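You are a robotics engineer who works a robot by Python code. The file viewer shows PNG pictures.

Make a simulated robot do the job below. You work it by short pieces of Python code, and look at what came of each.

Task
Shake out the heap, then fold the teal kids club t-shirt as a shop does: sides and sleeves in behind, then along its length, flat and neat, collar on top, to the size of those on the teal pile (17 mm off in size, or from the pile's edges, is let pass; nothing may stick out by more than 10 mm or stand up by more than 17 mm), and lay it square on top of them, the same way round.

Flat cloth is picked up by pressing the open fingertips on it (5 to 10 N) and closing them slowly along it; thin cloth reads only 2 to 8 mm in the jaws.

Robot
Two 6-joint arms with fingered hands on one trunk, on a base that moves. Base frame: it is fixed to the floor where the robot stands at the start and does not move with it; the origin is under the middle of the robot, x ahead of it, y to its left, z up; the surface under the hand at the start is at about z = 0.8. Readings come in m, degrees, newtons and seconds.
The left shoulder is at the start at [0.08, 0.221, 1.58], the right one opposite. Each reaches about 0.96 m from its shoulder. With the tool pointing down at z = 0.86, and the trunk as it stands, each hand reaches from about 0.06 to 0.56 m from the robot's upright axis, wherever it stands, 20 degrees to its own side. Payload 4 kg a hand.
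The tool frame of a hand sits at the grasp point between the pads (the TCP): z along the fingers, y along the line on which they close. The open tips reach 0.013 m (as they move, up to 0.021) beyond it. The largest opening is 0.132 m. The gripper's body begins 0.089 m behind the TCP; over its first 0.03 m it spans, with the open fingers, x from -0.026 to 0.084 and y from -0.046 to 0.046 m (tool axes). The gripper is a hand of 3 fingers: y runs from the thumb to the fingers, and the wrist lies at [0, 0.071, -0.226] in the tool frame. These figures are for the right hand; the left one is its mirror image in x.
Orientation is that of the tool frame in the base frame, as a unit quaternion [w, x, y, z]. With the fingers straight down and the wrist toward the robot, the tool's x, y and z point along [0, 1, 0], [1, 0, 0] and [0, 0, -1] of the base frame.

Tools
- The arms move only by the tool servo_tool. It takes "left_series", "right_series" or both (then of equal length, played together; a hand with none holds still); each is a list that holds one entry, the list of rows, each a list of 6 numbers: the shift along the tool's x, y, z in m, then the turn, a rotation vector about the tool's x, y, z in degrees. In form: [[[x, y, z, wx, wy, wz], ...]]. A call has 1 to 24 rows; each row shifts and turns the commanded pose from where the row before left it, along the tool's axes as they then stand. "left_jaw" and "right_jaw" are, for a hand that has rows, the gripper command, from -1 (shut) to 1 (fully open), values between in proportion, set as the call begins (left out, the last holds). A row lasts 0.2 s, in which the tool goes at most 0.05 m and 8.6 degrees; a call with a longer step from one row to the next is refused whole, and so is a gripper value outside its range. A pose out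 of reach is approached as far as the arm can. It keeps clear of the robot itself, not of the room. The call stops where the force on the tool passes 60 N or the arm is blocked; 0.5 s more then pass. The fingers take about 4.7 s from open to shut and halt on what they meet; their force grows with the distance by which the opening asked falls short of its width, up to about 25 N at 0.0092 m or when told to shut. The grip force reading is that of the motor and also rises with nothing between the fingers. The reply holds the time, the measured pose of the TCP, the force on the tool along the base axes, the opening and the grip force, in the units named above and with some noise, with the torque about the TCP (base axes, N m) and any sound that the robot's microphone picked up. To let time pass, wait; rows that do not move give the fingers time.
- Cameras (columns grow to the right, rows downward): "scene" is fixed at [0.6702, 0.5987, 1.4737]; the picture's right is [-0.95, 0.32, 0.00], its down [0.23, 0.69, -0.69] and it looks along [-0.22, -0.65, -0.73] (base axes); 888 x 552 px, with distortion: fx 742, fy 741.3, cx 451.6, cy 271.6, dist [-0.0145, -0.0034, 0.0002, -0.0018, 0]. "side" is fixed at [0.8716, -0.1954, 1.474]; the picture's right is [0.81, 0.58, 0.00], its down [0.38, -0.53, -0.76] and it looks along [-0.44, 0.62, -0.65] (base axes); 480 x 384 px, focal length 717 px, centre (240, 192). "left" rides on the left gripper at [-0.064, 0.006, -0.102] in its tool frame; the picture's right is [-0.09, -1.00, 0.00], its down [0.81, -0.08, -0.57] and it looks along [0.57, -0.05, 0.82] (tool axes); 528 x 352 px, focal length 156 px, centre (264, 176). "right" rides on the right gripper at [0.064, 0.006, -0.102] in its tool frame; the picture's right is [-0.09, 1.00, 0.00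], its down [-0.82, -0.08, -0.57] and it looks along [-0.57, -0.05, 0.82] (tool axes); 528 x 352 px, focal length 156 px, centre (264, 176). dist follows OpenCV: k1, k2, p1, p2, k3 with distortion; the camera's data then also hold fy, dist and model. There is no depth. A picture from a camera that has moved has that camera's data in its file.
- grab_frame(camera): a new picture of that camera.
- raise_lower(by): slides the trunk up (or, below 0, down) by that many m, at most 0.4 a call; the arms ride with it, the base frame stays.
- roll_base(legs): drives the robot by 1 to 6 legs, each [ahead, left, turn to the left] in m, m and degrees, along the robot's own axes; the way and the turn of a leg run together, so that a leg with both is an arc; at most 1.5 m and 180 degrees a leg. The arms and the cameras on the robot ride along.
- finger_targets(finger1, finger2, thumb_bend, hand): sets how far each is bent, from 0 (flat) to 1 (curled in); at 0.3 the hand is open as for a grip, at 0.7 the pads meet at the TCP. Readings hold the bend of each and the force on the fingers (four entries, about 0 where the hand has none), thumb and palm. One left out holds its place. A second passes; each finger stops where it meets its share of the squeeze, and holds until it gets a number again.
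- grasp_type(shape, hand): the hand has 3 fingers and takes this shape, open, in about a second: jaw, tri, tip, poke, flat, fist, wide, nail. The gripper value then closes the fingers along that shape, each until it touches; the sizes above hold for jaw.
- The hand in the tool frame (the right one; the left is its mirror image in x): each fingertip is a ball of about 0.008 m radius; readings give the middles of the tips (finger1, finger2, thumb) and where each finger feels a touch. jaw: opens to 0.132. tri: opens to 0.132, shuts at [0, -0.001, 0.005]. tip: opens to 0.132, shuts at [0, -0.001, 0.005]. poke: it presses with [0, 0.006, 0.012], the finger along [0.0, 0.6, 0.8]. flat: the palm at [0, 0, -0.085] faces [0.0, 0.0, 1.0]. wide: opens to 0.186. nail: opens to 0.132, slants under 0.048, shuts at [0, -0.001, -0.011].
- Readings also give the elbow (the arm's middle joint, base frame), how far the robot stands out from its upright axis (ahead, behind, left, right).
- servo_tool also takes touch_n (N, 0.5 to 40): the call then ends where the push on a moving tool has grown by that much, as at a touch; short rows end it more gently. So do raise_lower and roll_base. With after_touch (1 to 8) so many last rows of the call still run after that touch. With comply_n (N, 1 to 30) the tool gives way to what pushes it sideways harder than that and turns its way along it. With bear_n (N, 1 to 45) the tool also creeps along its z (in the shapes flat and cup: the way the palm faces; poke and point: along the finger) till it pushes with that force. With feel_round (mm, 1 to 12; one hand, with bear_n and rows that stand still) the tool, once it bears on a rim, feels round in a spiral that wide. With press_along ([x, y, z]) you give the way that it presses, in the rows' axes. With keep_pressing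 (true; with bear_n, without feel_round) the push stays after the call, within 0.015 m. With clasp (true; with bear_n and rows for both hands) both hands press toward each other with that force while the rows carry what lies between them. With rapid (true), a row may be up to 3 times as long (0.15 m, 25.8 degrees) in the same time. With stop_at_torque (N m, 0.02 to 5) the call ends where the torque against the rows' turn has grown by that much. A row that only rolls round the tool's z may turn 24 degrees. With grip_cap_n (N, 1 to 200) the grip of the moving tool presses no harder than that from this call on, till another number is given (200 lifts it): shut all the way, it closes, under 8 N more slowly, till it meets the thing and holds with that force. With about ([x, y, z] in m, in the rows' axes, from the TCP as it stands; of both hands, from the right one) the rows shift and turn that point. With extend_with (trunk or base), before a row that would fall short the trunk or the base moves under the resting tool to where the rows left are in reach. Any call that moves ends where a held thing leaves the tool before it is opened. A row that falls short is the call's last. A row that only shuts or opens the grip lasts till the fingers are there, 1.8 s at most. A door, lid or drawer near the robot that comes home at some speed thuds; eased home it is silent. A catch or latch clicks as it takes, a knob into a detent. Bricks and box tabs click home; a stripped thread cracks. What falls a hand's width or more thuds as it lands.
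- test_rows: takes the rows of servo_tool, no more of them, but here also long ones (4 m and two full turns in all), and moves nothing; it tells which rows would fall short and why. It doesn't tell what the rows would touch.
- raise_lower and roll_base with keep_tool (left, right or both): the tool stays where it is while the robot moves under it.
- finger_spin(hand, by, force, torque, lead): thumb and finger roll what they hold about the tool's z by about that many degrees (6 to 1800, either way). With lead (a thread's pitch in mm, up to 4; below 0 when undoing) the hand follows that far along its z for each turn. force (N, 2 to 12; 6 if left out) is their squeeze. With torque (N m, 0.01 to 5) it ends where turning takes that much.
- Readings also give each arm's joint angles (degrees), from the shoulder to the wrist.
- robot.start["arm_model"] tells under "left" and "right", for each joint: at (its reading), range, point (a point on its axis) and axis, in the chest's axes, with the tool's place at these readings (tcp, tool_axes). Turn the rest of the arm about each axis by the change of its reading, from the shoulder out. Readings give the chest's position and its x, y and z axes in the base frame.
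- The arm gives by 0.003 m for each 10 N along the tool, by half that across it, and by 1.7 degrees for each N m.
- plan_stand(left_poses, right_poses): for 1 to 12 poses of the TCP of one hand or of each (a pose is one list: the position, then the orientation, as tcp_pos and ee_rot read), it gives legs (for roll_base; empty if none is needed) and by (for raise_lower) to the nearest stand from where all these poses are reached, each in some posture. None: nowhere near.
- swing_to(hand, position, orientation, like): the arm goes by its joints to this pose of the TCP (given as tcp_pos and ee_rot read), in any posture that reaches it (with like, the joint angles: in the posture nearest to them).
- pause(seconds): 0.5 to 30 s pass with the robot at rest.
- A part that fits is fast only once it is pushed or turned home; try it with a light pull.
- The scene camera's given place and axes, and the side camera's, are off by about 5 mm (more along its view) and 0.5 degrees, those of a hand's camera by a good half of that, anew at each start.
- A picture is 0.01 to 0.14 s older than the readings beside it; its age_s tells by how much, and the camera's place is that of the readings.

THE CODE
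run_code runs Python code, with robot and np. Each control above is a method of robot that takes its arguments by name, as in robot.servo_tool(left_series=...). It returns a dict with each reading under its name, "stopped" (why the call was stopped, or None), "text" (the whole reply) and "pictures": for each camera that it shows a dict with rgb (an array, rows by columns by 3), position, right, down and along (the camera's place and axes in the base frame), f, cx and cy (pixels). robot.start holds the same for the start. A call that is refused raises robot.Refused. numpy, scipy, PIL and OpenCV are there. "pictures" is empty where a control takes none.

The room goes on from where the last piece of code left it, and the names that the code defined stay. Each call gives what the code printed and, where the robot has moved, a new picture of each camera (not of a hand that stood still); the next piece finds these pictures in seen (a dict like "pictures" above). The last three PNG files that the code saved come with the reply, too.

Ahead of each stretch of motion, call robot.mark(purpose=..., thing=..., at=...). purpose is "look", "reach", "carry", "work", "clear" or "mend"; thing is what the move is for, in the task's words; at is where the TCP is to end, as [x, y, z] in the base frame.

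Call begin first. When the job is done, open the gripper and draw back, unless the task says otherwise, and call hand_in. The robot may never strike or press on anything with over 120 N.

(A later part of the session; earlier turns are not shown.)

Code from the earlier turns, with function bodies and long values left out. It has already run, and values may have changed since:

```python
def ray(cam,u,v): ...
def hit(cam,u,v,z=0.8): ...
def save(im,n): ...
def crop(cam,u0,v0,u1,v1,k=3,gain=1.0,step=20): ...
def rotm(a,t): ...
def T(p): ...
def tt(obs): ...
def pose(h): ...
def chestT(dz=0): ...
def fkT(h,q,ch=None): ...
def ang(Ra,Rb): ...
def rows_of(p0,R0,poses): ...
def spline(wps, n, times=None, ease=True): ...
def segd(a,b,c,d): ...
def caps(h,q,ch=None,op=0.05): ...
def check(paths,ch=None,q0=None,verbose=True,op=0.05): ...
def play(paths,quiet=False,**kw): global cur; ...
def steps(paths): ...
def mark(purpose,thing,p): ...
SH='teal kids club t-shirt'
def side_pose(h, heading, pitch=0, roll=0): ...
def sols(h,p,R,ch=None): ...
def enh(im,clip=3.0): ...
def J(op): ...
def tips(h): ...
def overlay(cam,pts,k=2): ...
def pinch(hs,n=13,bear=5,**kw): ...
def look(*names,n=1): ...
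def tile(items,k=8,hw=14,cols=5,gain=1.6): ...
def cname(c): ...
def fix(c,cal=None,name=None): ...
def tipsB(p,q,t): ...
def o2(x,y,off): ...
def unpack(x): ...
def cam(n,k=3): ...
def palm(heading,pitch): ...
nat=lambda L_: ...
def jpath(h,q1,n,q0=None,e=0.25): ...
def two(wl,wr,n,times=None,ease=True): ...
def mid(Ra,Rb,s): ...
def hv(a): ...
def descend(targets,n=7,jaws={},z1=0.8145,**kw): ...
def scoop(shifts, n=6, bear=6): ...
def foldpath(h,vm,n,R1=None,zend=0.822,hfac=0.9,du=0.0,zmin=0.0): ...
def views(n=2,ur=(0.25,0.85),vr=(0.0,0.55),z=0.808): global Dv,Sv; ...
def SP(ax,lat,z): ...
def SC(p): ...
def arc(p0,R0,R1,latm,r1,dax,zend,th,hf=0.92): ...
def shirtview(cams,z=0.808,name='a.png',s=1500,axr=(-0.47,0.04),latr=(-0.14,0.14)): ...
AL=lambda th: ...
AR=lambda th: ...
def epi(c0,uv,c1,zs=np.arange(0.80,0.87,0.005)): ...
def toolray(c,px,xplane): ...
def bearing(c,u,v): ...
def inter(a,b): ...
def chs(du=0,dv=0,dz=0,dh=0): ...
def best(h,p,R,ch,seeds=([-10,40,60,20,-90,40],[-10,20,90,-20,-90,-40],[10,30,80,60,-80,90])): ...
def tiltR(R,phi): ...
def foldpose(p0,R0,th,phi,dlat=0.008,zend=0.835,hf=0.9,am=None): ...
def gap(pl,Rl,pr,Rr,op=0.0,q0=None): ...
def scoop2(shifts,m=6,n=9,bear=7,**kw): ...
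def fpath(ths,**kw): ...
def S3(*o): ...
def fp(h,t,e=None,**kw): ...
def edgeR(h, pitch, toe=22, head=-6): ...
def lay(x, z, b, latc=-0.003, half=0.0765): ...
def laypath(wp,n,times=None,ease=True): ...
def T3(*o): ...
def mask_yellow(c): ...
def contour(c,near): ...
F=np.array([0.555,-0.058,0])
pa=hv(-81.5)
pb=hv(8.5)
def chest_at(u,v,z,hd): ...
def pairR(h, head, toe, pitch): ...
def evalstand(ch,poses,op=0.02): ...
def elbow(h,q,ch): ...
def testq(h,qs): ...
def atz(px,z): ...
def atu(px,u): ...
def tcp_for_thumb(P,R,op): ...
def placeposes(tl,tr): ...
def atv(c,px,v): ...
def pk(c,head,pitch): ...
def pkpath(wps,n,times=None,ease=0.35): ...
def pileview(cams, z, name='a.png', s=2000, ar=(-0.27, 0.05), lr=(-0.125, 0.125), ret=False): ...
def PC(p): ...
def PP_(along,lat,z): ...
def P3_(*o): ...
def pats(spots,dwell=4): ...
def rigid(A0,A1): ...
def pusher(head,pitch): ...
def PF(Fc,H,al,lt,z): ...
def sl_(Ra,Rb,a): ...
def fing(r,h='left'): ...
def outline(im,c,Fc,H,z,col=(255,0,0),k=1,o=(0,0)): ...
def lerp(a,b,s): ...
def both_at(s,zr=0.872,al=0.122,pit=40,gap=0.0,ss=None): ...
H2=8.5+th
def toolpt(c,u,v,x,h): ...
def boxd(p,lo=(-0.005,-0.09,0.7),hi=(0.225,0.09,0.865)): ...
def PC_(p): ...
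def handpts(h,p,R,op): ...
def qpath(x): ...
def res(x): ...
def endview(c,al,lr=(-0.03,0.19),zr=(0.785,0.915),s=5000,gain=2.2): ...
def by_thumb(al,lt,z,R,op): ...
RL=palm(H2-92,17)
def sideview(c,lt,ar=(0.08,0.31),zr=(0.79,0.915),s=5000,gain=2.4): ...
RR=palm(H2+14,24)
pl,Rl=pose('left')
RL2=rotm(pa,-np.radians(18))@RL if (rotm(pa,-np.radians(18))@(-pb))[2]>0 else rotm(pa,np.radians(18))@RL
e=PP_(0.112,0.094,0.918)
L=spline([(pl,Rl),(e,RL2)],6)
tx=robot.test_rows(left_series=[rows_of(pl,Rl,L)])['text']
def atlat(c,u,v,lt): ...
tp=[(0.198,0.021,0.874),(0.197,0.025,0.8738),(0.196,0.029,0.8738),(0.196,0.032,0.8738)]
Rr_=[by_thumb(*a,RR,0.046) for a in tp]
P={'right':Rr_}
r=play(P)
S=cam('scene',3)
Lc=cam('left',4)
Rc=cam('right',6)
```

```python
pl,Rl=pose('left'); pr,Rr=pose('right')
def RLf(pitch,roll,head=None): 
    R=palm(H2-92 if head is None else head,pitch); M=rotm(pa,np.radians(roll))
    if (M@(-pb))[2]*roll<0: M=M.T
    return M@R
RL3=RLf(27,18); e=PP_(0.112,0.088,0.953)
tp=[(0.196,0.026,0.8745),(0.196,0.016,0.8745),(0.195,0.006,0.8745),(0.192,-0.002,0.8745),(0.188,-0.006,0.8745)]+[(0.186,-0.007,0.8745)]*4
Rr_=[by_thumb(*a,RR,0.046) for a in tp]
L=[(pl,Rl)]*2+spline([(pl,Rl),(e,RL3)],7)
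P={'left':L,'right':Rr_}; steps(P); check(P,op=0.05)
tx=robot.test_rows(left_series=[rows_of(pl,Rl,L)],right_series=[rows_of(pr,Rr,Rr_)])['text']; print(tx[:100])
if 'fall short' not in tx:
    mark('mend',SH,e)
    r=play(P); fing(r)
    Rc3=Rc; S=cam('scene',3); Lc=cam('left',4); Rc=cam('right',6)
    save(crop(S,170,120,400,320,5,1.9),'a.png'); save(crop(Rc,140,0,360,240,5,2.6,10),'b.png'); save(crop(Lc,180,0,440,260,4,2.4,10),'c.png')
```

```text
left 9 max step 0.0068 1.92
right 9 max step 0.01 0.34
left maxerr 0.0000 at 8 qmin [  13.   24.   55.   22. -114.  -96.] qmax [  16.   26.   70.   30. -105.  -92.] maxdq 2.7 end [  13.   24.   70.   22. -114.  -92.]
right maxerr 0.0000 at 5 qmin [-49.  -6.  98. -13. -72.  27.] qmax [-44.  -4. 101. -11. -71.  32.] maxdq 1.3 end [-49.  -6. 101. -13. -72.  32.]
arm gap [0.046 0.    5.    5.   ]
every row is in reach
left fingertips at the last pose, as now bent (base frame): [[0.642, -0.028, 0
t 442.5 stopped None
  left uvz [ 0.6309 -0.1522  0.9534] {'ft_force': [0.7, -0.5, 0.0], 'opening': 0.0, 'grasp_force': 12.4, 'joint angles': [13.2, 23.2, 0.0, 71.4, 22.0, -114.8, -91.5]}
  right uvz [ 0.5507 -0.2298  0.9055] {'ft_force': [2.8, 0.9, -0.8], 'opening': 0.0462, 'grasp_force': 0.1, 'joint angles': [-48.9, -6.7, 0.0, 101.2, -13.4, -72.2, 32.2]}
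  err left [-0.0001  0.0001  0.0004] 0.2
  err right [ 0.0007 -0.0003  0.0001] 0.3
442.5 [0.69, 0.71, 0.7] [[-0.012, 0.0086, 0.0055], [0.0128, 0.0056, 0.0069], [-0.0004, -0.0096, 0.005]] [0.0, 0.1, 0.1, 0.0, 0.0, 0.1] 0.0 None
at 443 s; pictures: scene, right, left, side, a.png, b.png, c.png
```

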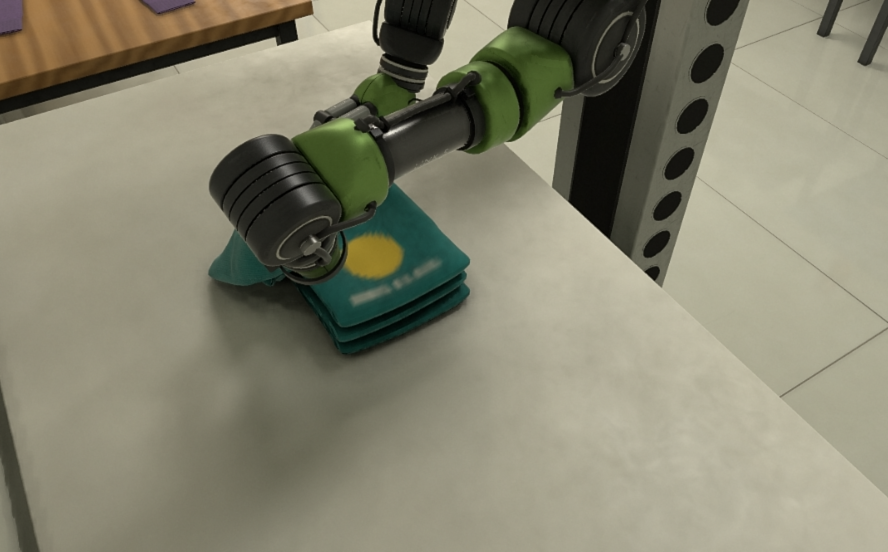

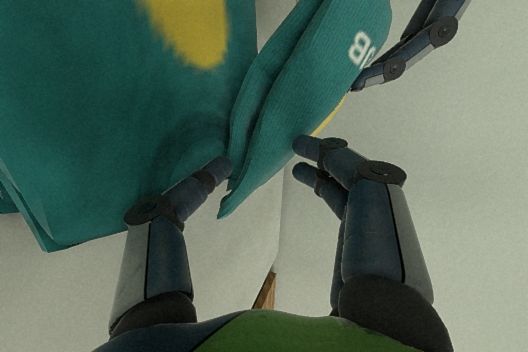

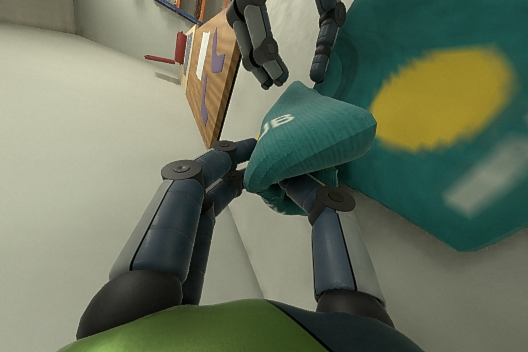

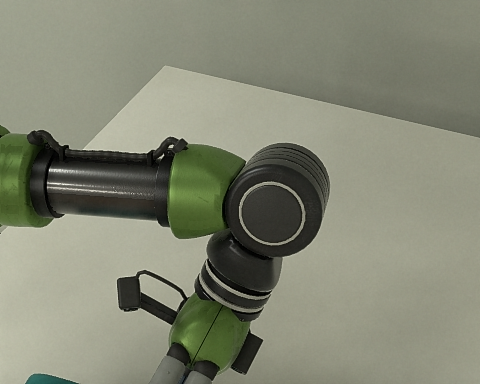

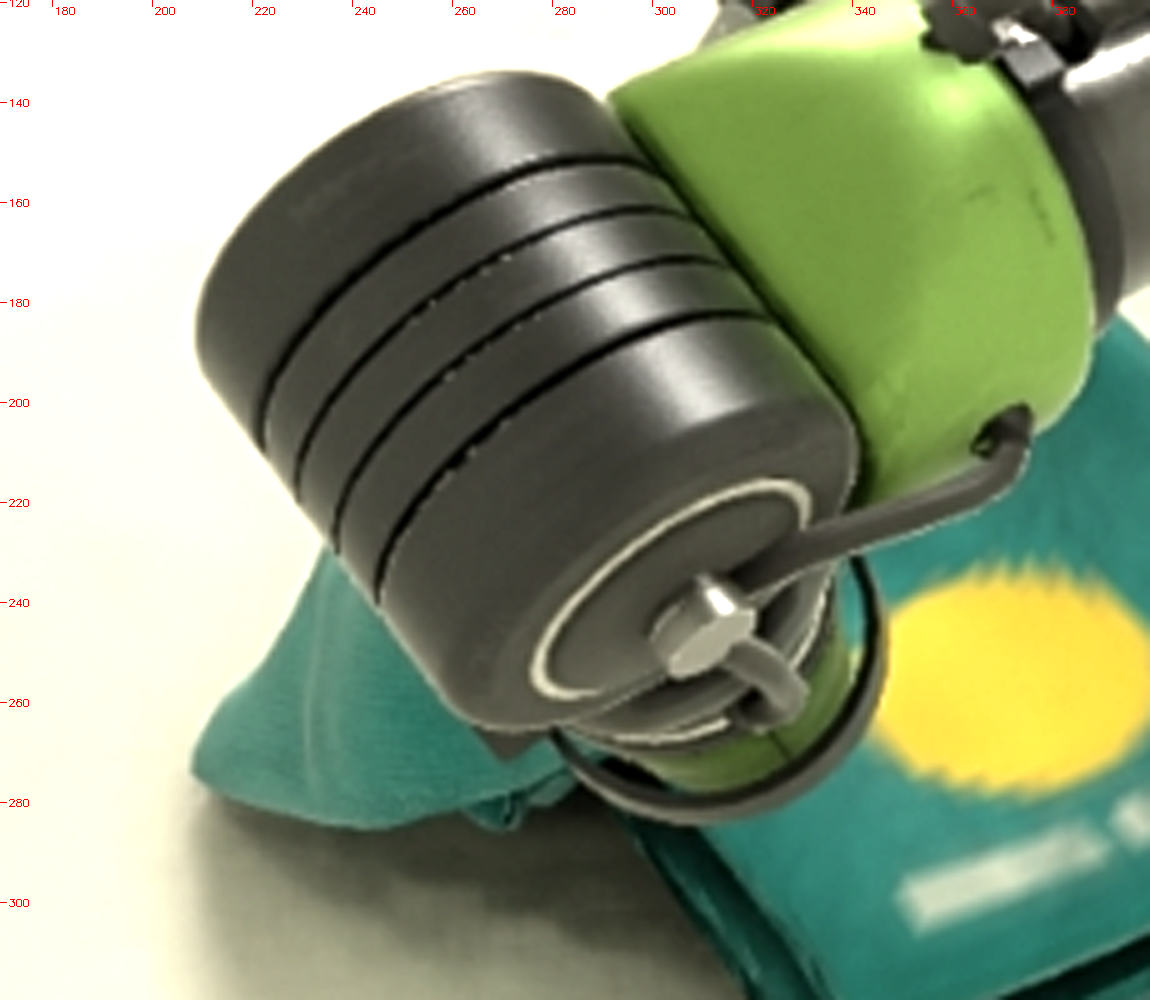

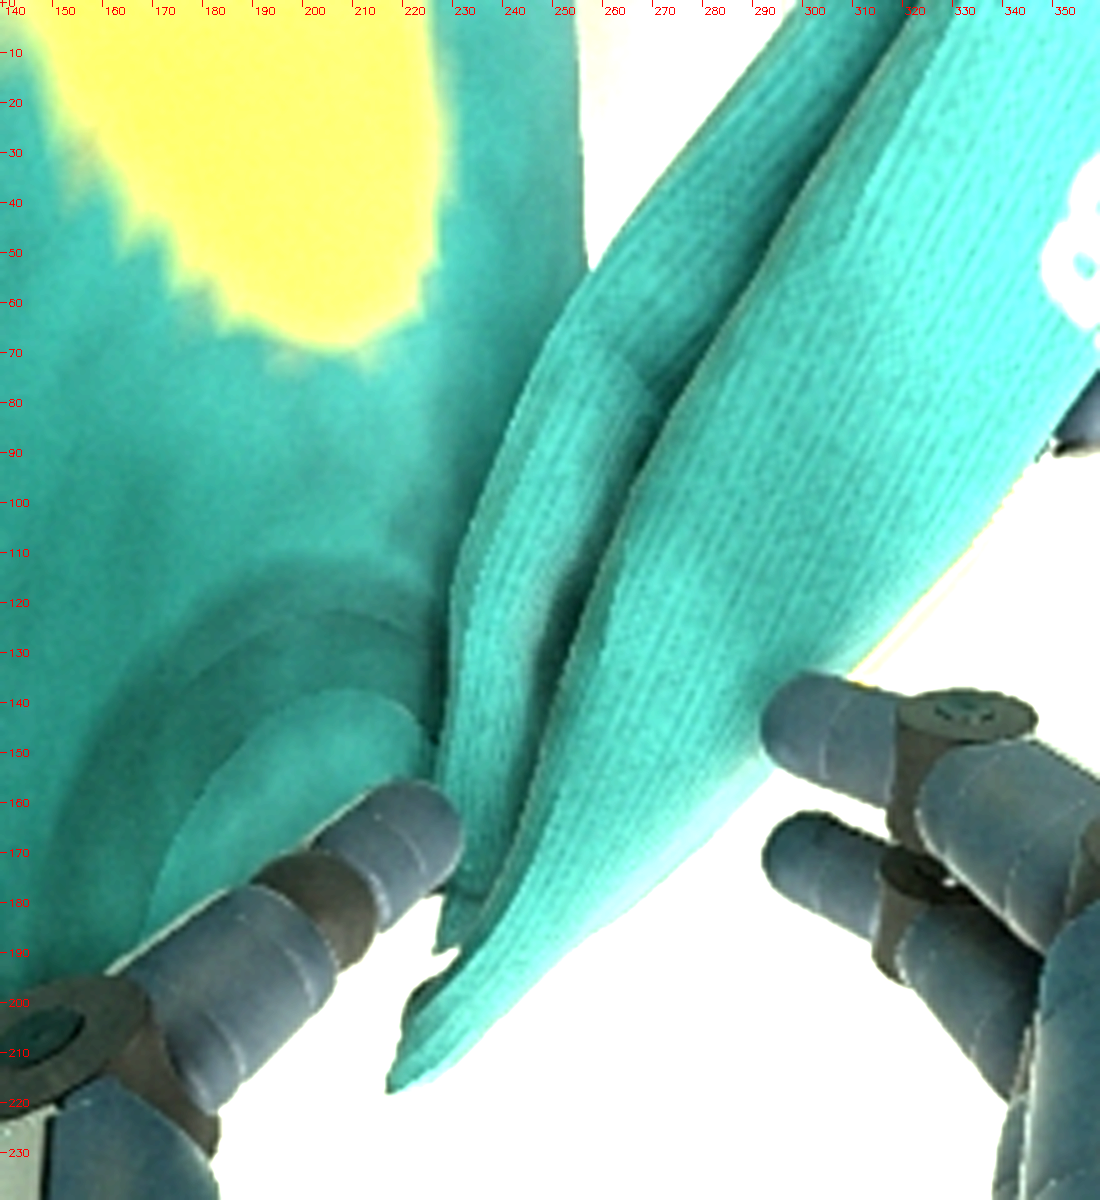

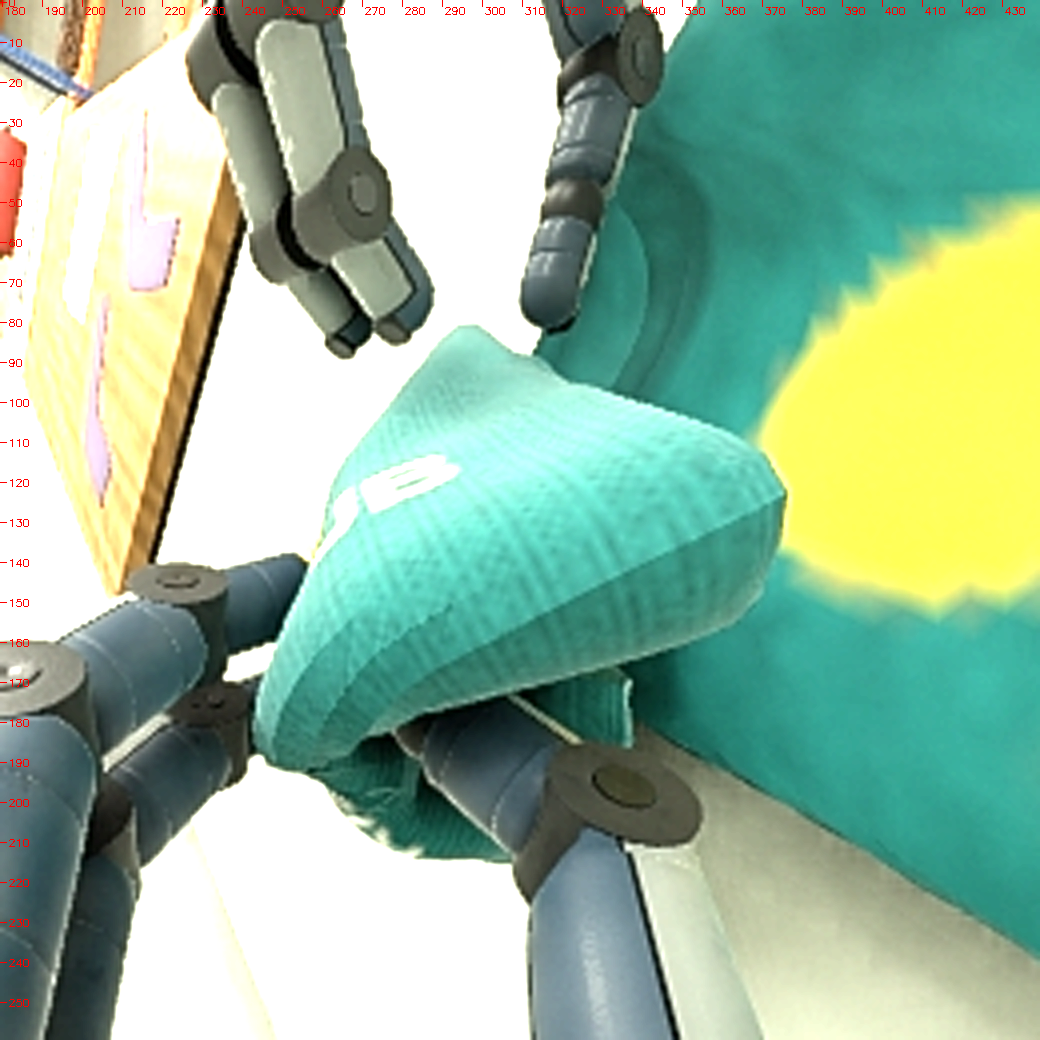

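```python
print(PC(T(Rc['position'])),PC(T(Lc['position'])))
print('lower half, lower rim')
for px in ((298,0),(277,28),(258,53),(243,80),(233,110),(229,135),(228,160),(226,190)):
    print(px,[atlat(Rc,*px,l)[[0,2]].tolist() for l in (0.01,0.02,0.03,0.04)])
print('upper half rim')
for px in ((320,5),(290,56),(267,97),(255,130),(245,165),(235,188),(217,217)):
    print(px,[atlat(Rc,*px,l)[[0,2]].tolist() for l in (0.01,0.02,0.03,0.04)])
for px in ((297,81),(312,89),(320,95),(345,103),(367,112),(376,124)):
    o=T(Lc['position']); d=T(ray(Lc,*px))
    print('left',px,[PC(o+d*(a-(o-F)@pa)/(d@pa))[1:].tolist() for a in (0.07,0.09,0.12,0.15,0.18,0.21)])
print('B',P3_((Lc,283,119),(Rc,358,45)))
```

```text
[ 0.1471 -0.0969  0.9553] [0.02   0.0477 1.0175]
lower half, lower rim
(298, 0) [[0.0934, 0.9254], [0.0884, 0.9226], [0.0834, 0.9198], [0.0784, 0.917]]
(277, 28) [[0.1029, 0.9141], [0.0988, 0.9103], [0.0947, 0.9064], [0.0905, 0.9026]]
(258, 53) [[0.1131, 0.9018], [0.1099, 0.8968], [0.1068, 0.8918], [0.1036, 0.8868]]
(243, 80) [[0.1269, 0.8901], [0.125, 0.884], [0.1231, 0.8779], [0.1213, 0.8718]]
(233, 110) [[0.1459, 0.8801], [0.1458, 0.873], [0.1457, 0.866], [0.1456, 0.859]]
(229, 135) [[0.1648, 0.8744], [0.1665, 0.8669], [0.1681, 0.8593], [0.1698, 0.8518]]
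(228, 160) [[0.1865, 0.8711], [0.1902, 0.8633], [0.1939, 0.8554], [0.1976, 0.8475]]
(226, 190) [[0.2175, 0.8655], [0.2241, 0.8571], [0.2307, 0.8487], [0.2373, 0.8403]]
upper half rim
(320, 5) [[0.0976, 0.9368], [0.093, 0.9351], [0.0883, 0.9334], [0.0837, 0.9317]]
(290, 56) [[0.117, 0.9227], [0.1142, 0.9197], [0.1114, 0.9166], [0.1085, 0.9136]]
(267, 97) [[0.138, 0.9082], [0.1371, 0.9038], [0.1362, 0.8994], [0.1354, 0.895]]
(255, 130) [[0.1598, 0.8987], [0.1609, 0.8934], [0.1621, 0.8881], [0.1633, 0.8828]]
(245, 165) [[0.1887, 0.8885], [0.1926, 0.8822], [0.1965, 0.876], [0.2004, 0.8697]]
(235, 188) [[0.213, 0.8763], [0.2192, 0.869], [0.2254, 0.8616], [0.2315, 0.8542]]
(217, 217) [[0.2546, 0.8491], [0.2647, 0.8392], [0.2748, 0.8293], [0.2848, 0.8193]]
left (297, 81) [[0.0367, 0.9805], [0.0322, 0.9656], [0.0256, 0.9434], [0.019, 0.9212], [0.0123, 0.8989], [0.0057, 0.8767]]
left (312, 89) [[0.0364, 0.9727], [0.0319, 0.9548], [0.0251, 0.9279], [0.0182, 0.901], [0.0114, 0.8741], [0.0046, 0.8473]]
left (320, 95) [[0.0367, 0.9677], [0.0323, 0.9477], [0.0257, 0.9178], [0.0191, 0.8879], [0.0125, 0.858], [0.0059, 0.828]]
left (345, 103) [[0.0345, 0.9515], [0.0291, 0.9251], [0.0212, 0.8855], [0.0132, 0.8459], [0.0052, 0.8063], [-0.0028, 0.7667]]
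left (367, 112) [[0.0325, 0.9322], [0.0265, 0.8981], [0.0173, 0.8469], [0.0082, 0.7957], [-0.0009, 0.7445], [-0.01, 0.6933]]
left (376, 124) [[0.0348, 0.9176], [0.0297, 0.8776], [0.0219, 0.8177], [0.0142, 0.7577], [0.0065, 0.6978], [-0.0013, 0.6378]]
B (array([0.1036, 0.051 , 0.9569]), [2.5, 2.3])
at 443 s; pictures: none, as the robot has not moved
```

```python
pl,Rl=pose('left'); pr,Rr=pose('right')
RL=RLf(17,0)
w=[(pl,Rl),(PP_(0.100,0.094,0.922),RLf(23,10)),(PP_(0.092,0.101,0.889),RLf(17,2)),(PP_(0.100,0.102,0.882),RL),(PP_(0.121,0.102,0.882),RL)]
L=spline(w,16,times=[0,4,8,10.5,16],ease=False)
RR=palm(H2+20,14)
p1=by_thumb(0.215,-0.022,0.879,mid(Rr,RR,0.1),0.05); p2=by_thumb(0.246,-0.03,0.872,mid(Rr,RR,0.4),0.062); p3=by_thumb(0.246,-0.03,0.836,RR,0.07)
Rr_=spline([(pr,Rr),p1,p2,p3],12,times=[0,3,6.5,12],ease=False); Rr_+=[Rr_[-1]]*4
P={'left':L,'right':Rr_}; steps(P); check(P,op=0.06)
ops=np.minimum(0.046+0.028*0.2*np.arange(1,17),0.07)
print([float(round(min(boxd(a,hi=(0.226,0.09,0.8644))-r for a,r in handpts('right',p,R,o)),3)) for (p,R),o in zip(Rr_,ops)])
tx=robot.test_rows(left_series=[rows_of(pl,Rl,L)],right_series=[rows_of(pr,Rr,Rr_)])['text']; print(tx[:100])
```

```text
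left 16 max step 0.0101 2.46
right 16 max step 0.0119 1.3
left maxerr 0.0000 at 15 qmin [  14.   21.   57.   23. -112. -109.] qmax [ 19.  23.  69.  32. -88. -93.] maxdq 3.3 end [  16.   21.   59.   32.  -88. -107.]
right maxerr 0.0000 at 4 qmin [-48. -18. 101. -13. -72.  23.] qmax [-41.  -8. 109. -12. -49.  31.] maxdq 3.3 end [-41. -18. 101. -13. -49.  23.]
arm gap [0.07 0.   5.   5.  ]
[0.004, 0.003, 0.002, -0.001, 0.005, 0.012, 0.013, 0.012, 0.012, 0.012, 0.012, 0.012, 0.012, 0.012, 0.012, 0.012]
every row is in reach
left fingertips at the last pose, as now bent (base frame): [[0.655, -0.032, 0
at 443 s; pictures: scene, side
```

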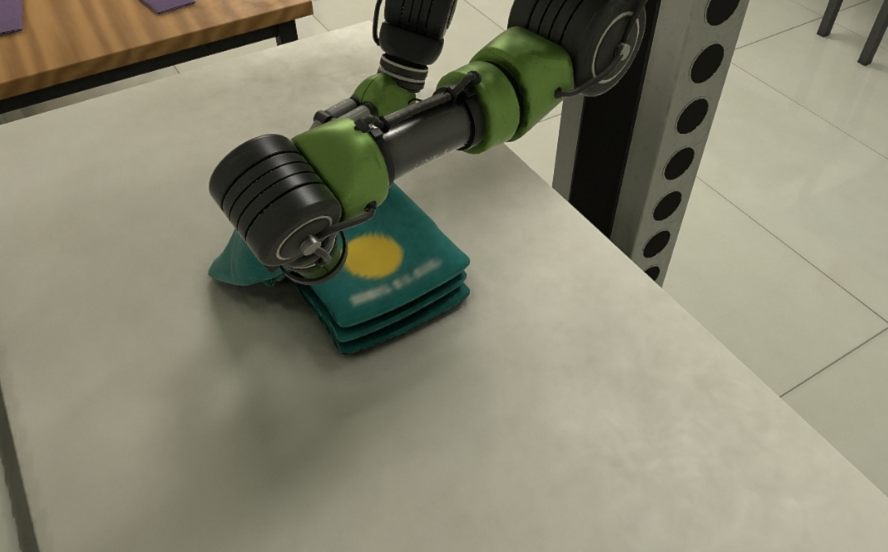

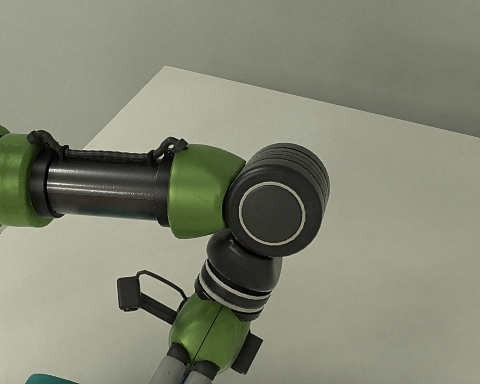

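```python
RL=RLf(27,0)
w=[(pl,Rl),(PP_(0.100,0.079,0.925),RLf(27,10)),(PP_(0.092,0.073,0.898),RLf(27,2)),(PP_(0.100,0.073,0.8925),RL),(PP_(0.123,0.077,0.8925),RL)]
L=spline(w,16,times=[0,4,8,10.5,16],ease=False)
p1=by_thumb(0.215,-0.022,0.883,mid(Rr,RR,0.1),0.056); p2=by_thumb(0.246,-0.03,0.874,mid(Rr,RR,0.4),0.068)
Rr_=spline([(pr,Rr),p1,p2,p3],12,times=[0,3,6.5,12],ease=False); Rr_+=[Rr_[-1]]*4
P={'left':L,'right':Rr_}; steps(P); check(P,op=0.06)
print(min(min(boxd(a,hi=(0.226,0.09,0.8644))-r for a,r in handpts('right',p,R,o)) for (p,R),o in zip(Rr_,ops)))
tx=robot.test_rows(left_series=[rows_of(pl,Rl,L)],right_series=[rows_of(pr,Rr,Rr_)])['text']; print(tx[:100])
if 'fall short' not in tx:
    mark('mend',SH,L[-1][0])
    r=play(P,right_jaw=J(0.07)); fing(r); fing(r,'right')
    S=cam('scene',3); Lc=cam('left',4); Rc=cam('right',8); print(PC(T(Rc['position'])))
    save(crop(S,160,120,420,340,5,1.9),'a.png'); save(sideview(Rc,0.015),'b.png'); save(crop(Rc,170,20,340,230,5,2.6,10),'c.png')
```

```text
left 16 max step 0.0085 2.0
right 16 max step 0.0128 1.3
left maxerr 0.0000 at 9 qmin [  13.   14.   71.   21. -112. -103.] qmax [ 17.  23.  76.  23. -94. -93.] maxdq 2.6 end [  13.   14.   76.   23.  -94. -100.]
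right maxerr 0.0000 at 4 qmin [-48. -18. 101. -13. -73.  23.] qmax [-41.  -8. 109. -12. -49.  31.] maxdq 3.5 end [-41. -18. 101. -13. -49.  23.]
arm gap [0.065 0.    5.    5.   ]
0.0053442240093195415
every row is in reach
left fingertips at the last pose, as now bent (base frame): [[0.632, -0.042, 0
t 446.3 stopped None
  left uvz [ 0.6205 -0.1639  0.8924] {'ft_force': [-0.2, 1.5, 1.8], 'opening': 0.0, 'grasp_force': 13.0, 'joint angles': [13.0, 13.1, 0.0, 77.2, 22.6, -94.4, -99.8]}
  right uvz [ 0.5275 -0.2916  0.8794] {'ft_force': [3.0, 0.9, 0.0], 'opening': 0.0702, 'grasp_force': 0.1, 'joint angles': [-41.7, -19.2, 0.0, 101.6, -13.2, -47.9, 23.0]}
  err left [-0.0003  0.0001 -0.0001] 0.1
  err right [-0.0008 -0.0005 -0.0003] 0.7
446.3 [0.69, 0.71, 0.7] [[-0.012, 0.0086, 0.0055], [0.0128, 0.0056, 0.0069], [-0.0004, -0.0096, 0.005]] [0.0, 0.0, 0.2, 0.1, 0.0, 0.0] 0.0 None
446.3 [0.49, 0.49, 0.48] [[0.0118, 0.0434, 0.0048], [-0.0123, 0.0428, 0.0051], [-0.0005, -0.0432, 0.0047]] [0.0, 0.0, 0.1, 0.1, 0.0, 0.1] 0.0702 None
[ 0.221  -0.1347  0.9124]
at 447 s; pictures: scene, right, left, side, a.png, b.png, c.png
```

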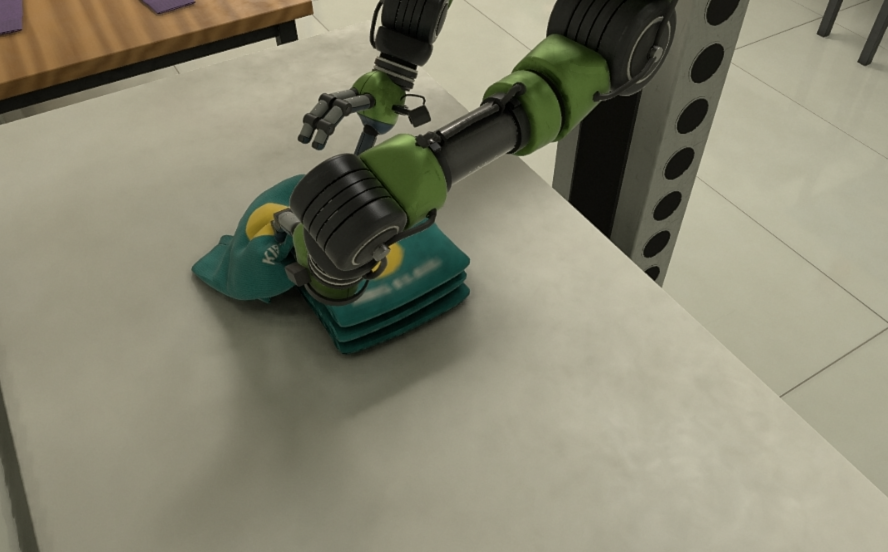

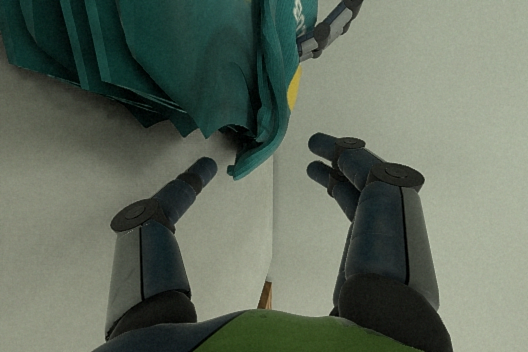

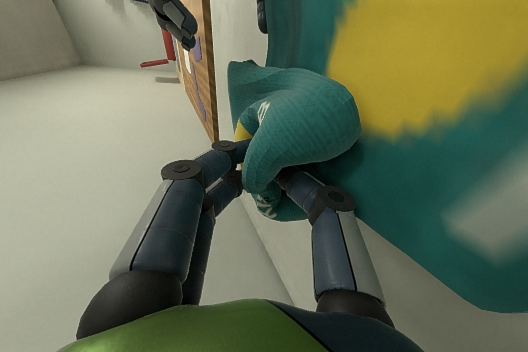

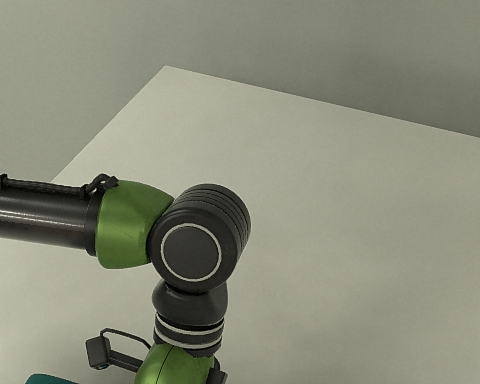

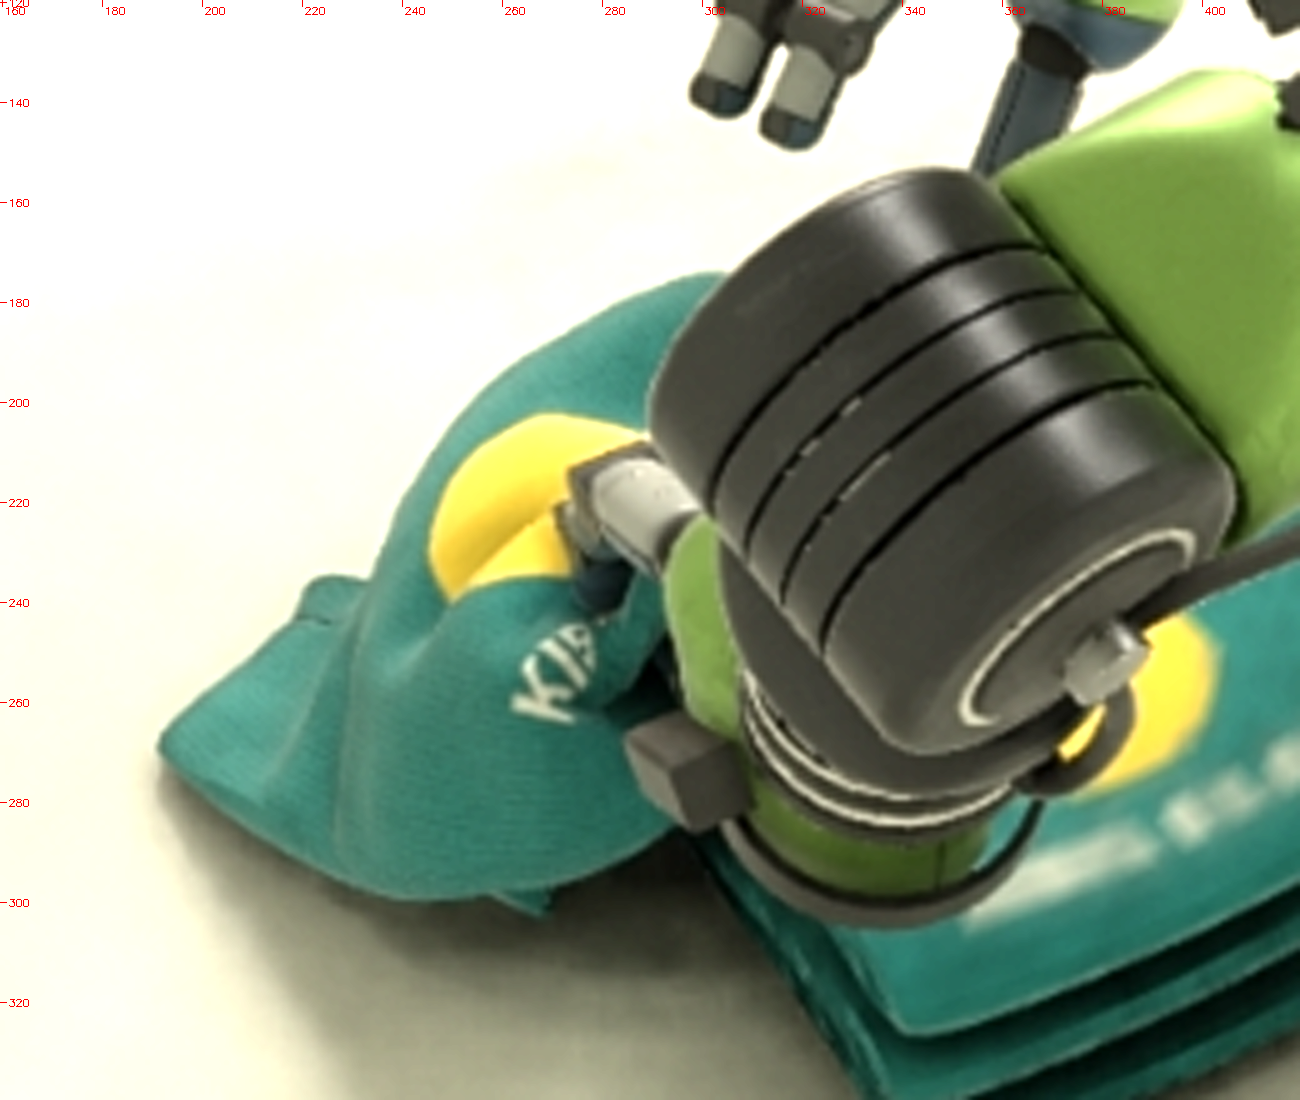

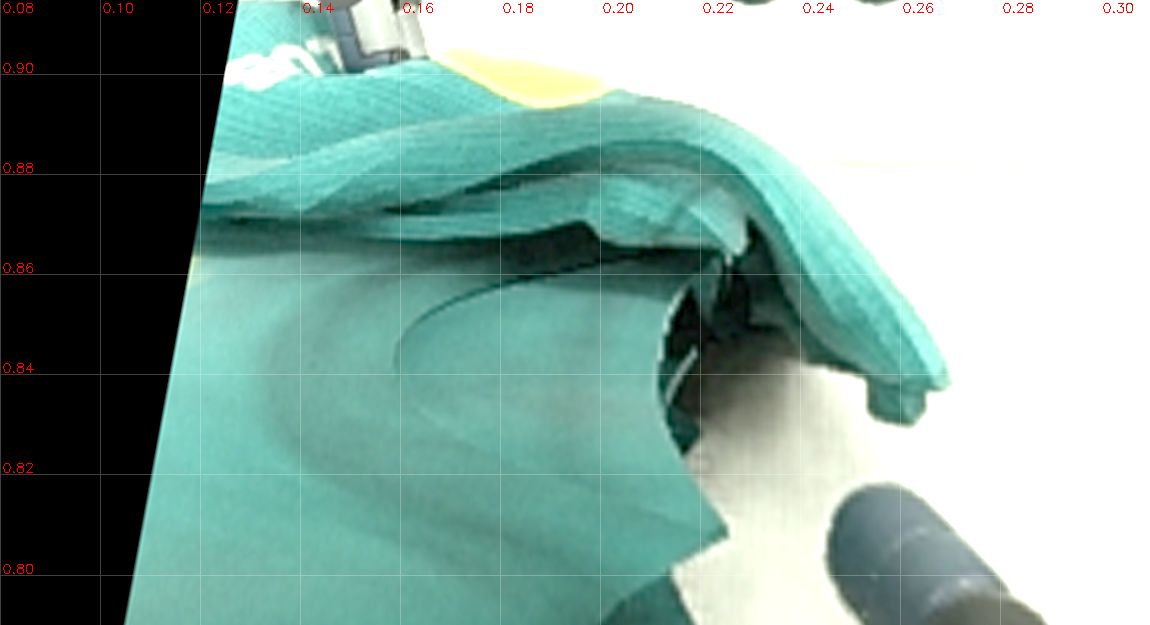

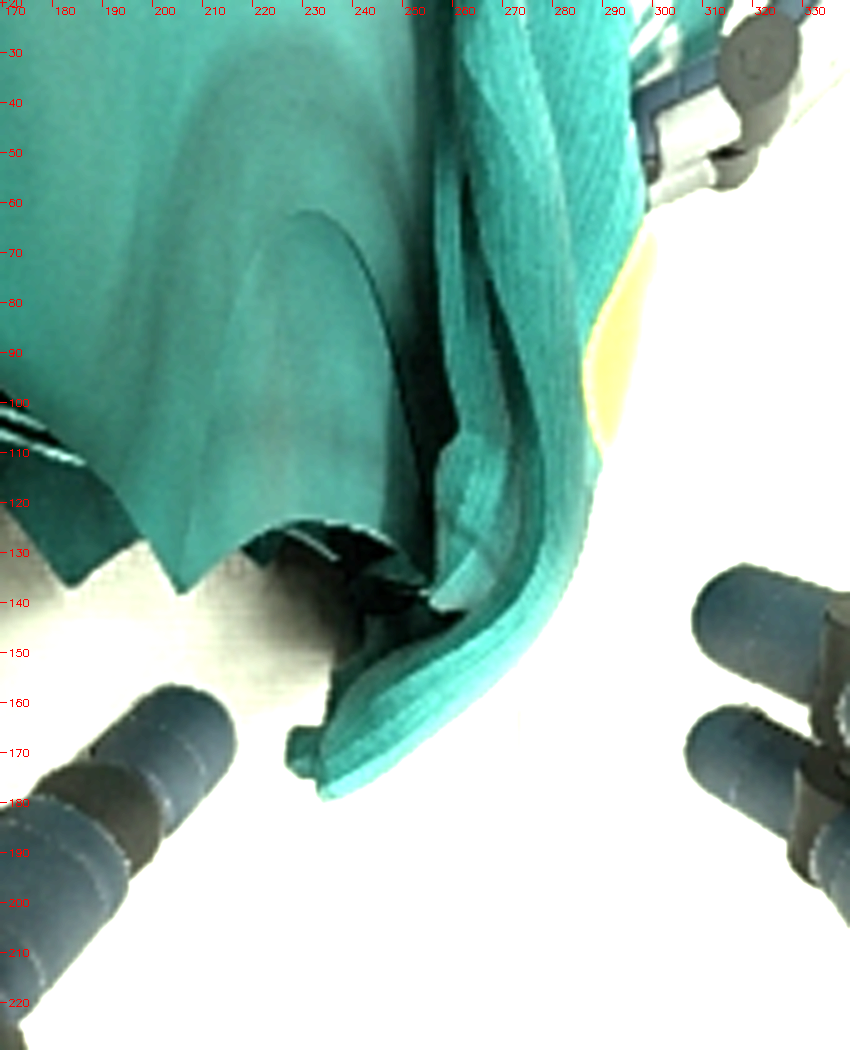

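```python
pl,Rl=pose('left'); pr,Rr=pose('right')
w=[(pl,Rl),(PP_(0.098,0.072,0.906),RLf(25,7)),(PP_(0.068,0.040,0.915),RLf(22,14,H2-84)),(PP_(0.033,-0.005,0.915),RLf(22,12,H2-80))]
L=spline(w,16,times=[0,4,9,16],ease=True)
Rv=palm(H2+45,45)
Rr_=spline([(pr,Rr),(PP_(0.275,-0.045,0.93),mid(Rr,Rv,0.35)),(PP_(0.27,-0.05,0.99),Rv)],10); Rr_+=[Rr_[-1]]*6
P={'left':L,'right':Rr_}; steps(P); check(P,op=0.06)
print(min(min(boxd(a,hi=(0.226,0.09,0.8644))-r for a,r in handpts('right',p,R,0.07)) for (p,R) in Rr_))
tx=robot.test_rows(left_series=[rows_of(pl,Rl,L)],right_series=[rows_of(pr,Rr,Rr_)])['text']; print(tx[:100])
if 'fall short' not in tx:
    mark('mend',SH,L[-1][0])
    r=play(P); fing(r)
    S=cam('scene',3); Lc=cam('left',4); Rc=cam('right',5); print(PC(T(Rc['position'])))
    save(crop(S,200,120,500,380,4,1.9),'a.png'); save(crop(Rc,120,0,400,220,5,2.2,20),'b.png'); save(crop(Lc,160,0,440,260,4,2.2,20),'c.png')
```

```text
left 16 max step 0.0133 2.94
right 16 max step 0.0181 5.29
left maxerr 0.0000 at 8 qmin [  14.    5.   72.   23. -110. -100.] qmax [ 29.  17.  89.  25. -95. -94.] maxdq 2.2 end [  29.    5.   89.   24. -110.  -96.]
right maxerr 0.0000 at 5 qmin [ -39.  -22.  105.   -9. -113.  -22.] qmax [-27.  -7. 125.   2. -52.  16.] maxdq 9.3 end [ -27.   -7.  125.    2. -113.  -22.]
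arm gap [0.105 0.    5.    5.   ]
0.021427251314269015
every row is in reach
left fingertips at the last pose, as now bent (base frame): [[0.533, 0.021, 0.
t 450.4 stopped None
  left uvz [ 0.5329 -0.08    0.9152] {'ft_force': [1.3, -0.4, 0.7], 'opening': 0.0, 'grasp_force': 12.9, 'joint angles': [29.0, 4.2, 0.0, 90.3, 23.9, -110.9, -96.4]}
  right uvz [ 0.5038 -0.3173  0.9903] {'ft_force': [2.5, 0.6, 0.1], 'opening': 0.0702, 'grasp_force': 0.0, 'joint angles': [-27.2, -7.8, 0.0, 125.7, 1.8, -113.2, -21.4]}
  err left [-0.0001 -0.0005  0.0002] 0.3
  err right [0.0001 0.0017 0.0003] 0.2
450.4 [0.69, 0.71, 0.7] [[-0.012, 0.0086, 0.0055], [0.0128, 0.0056, 0.0069], [-0.0004, -0.0096, 0.005]] [0.0, 0.1, 0.0, 0.1, 0.1, 0.0] 0.0 None
[ 0.2717 -0.1379  1.0681]
at 451 s; pictures: scene, right, left, side, a.png, b.png, c.png
```

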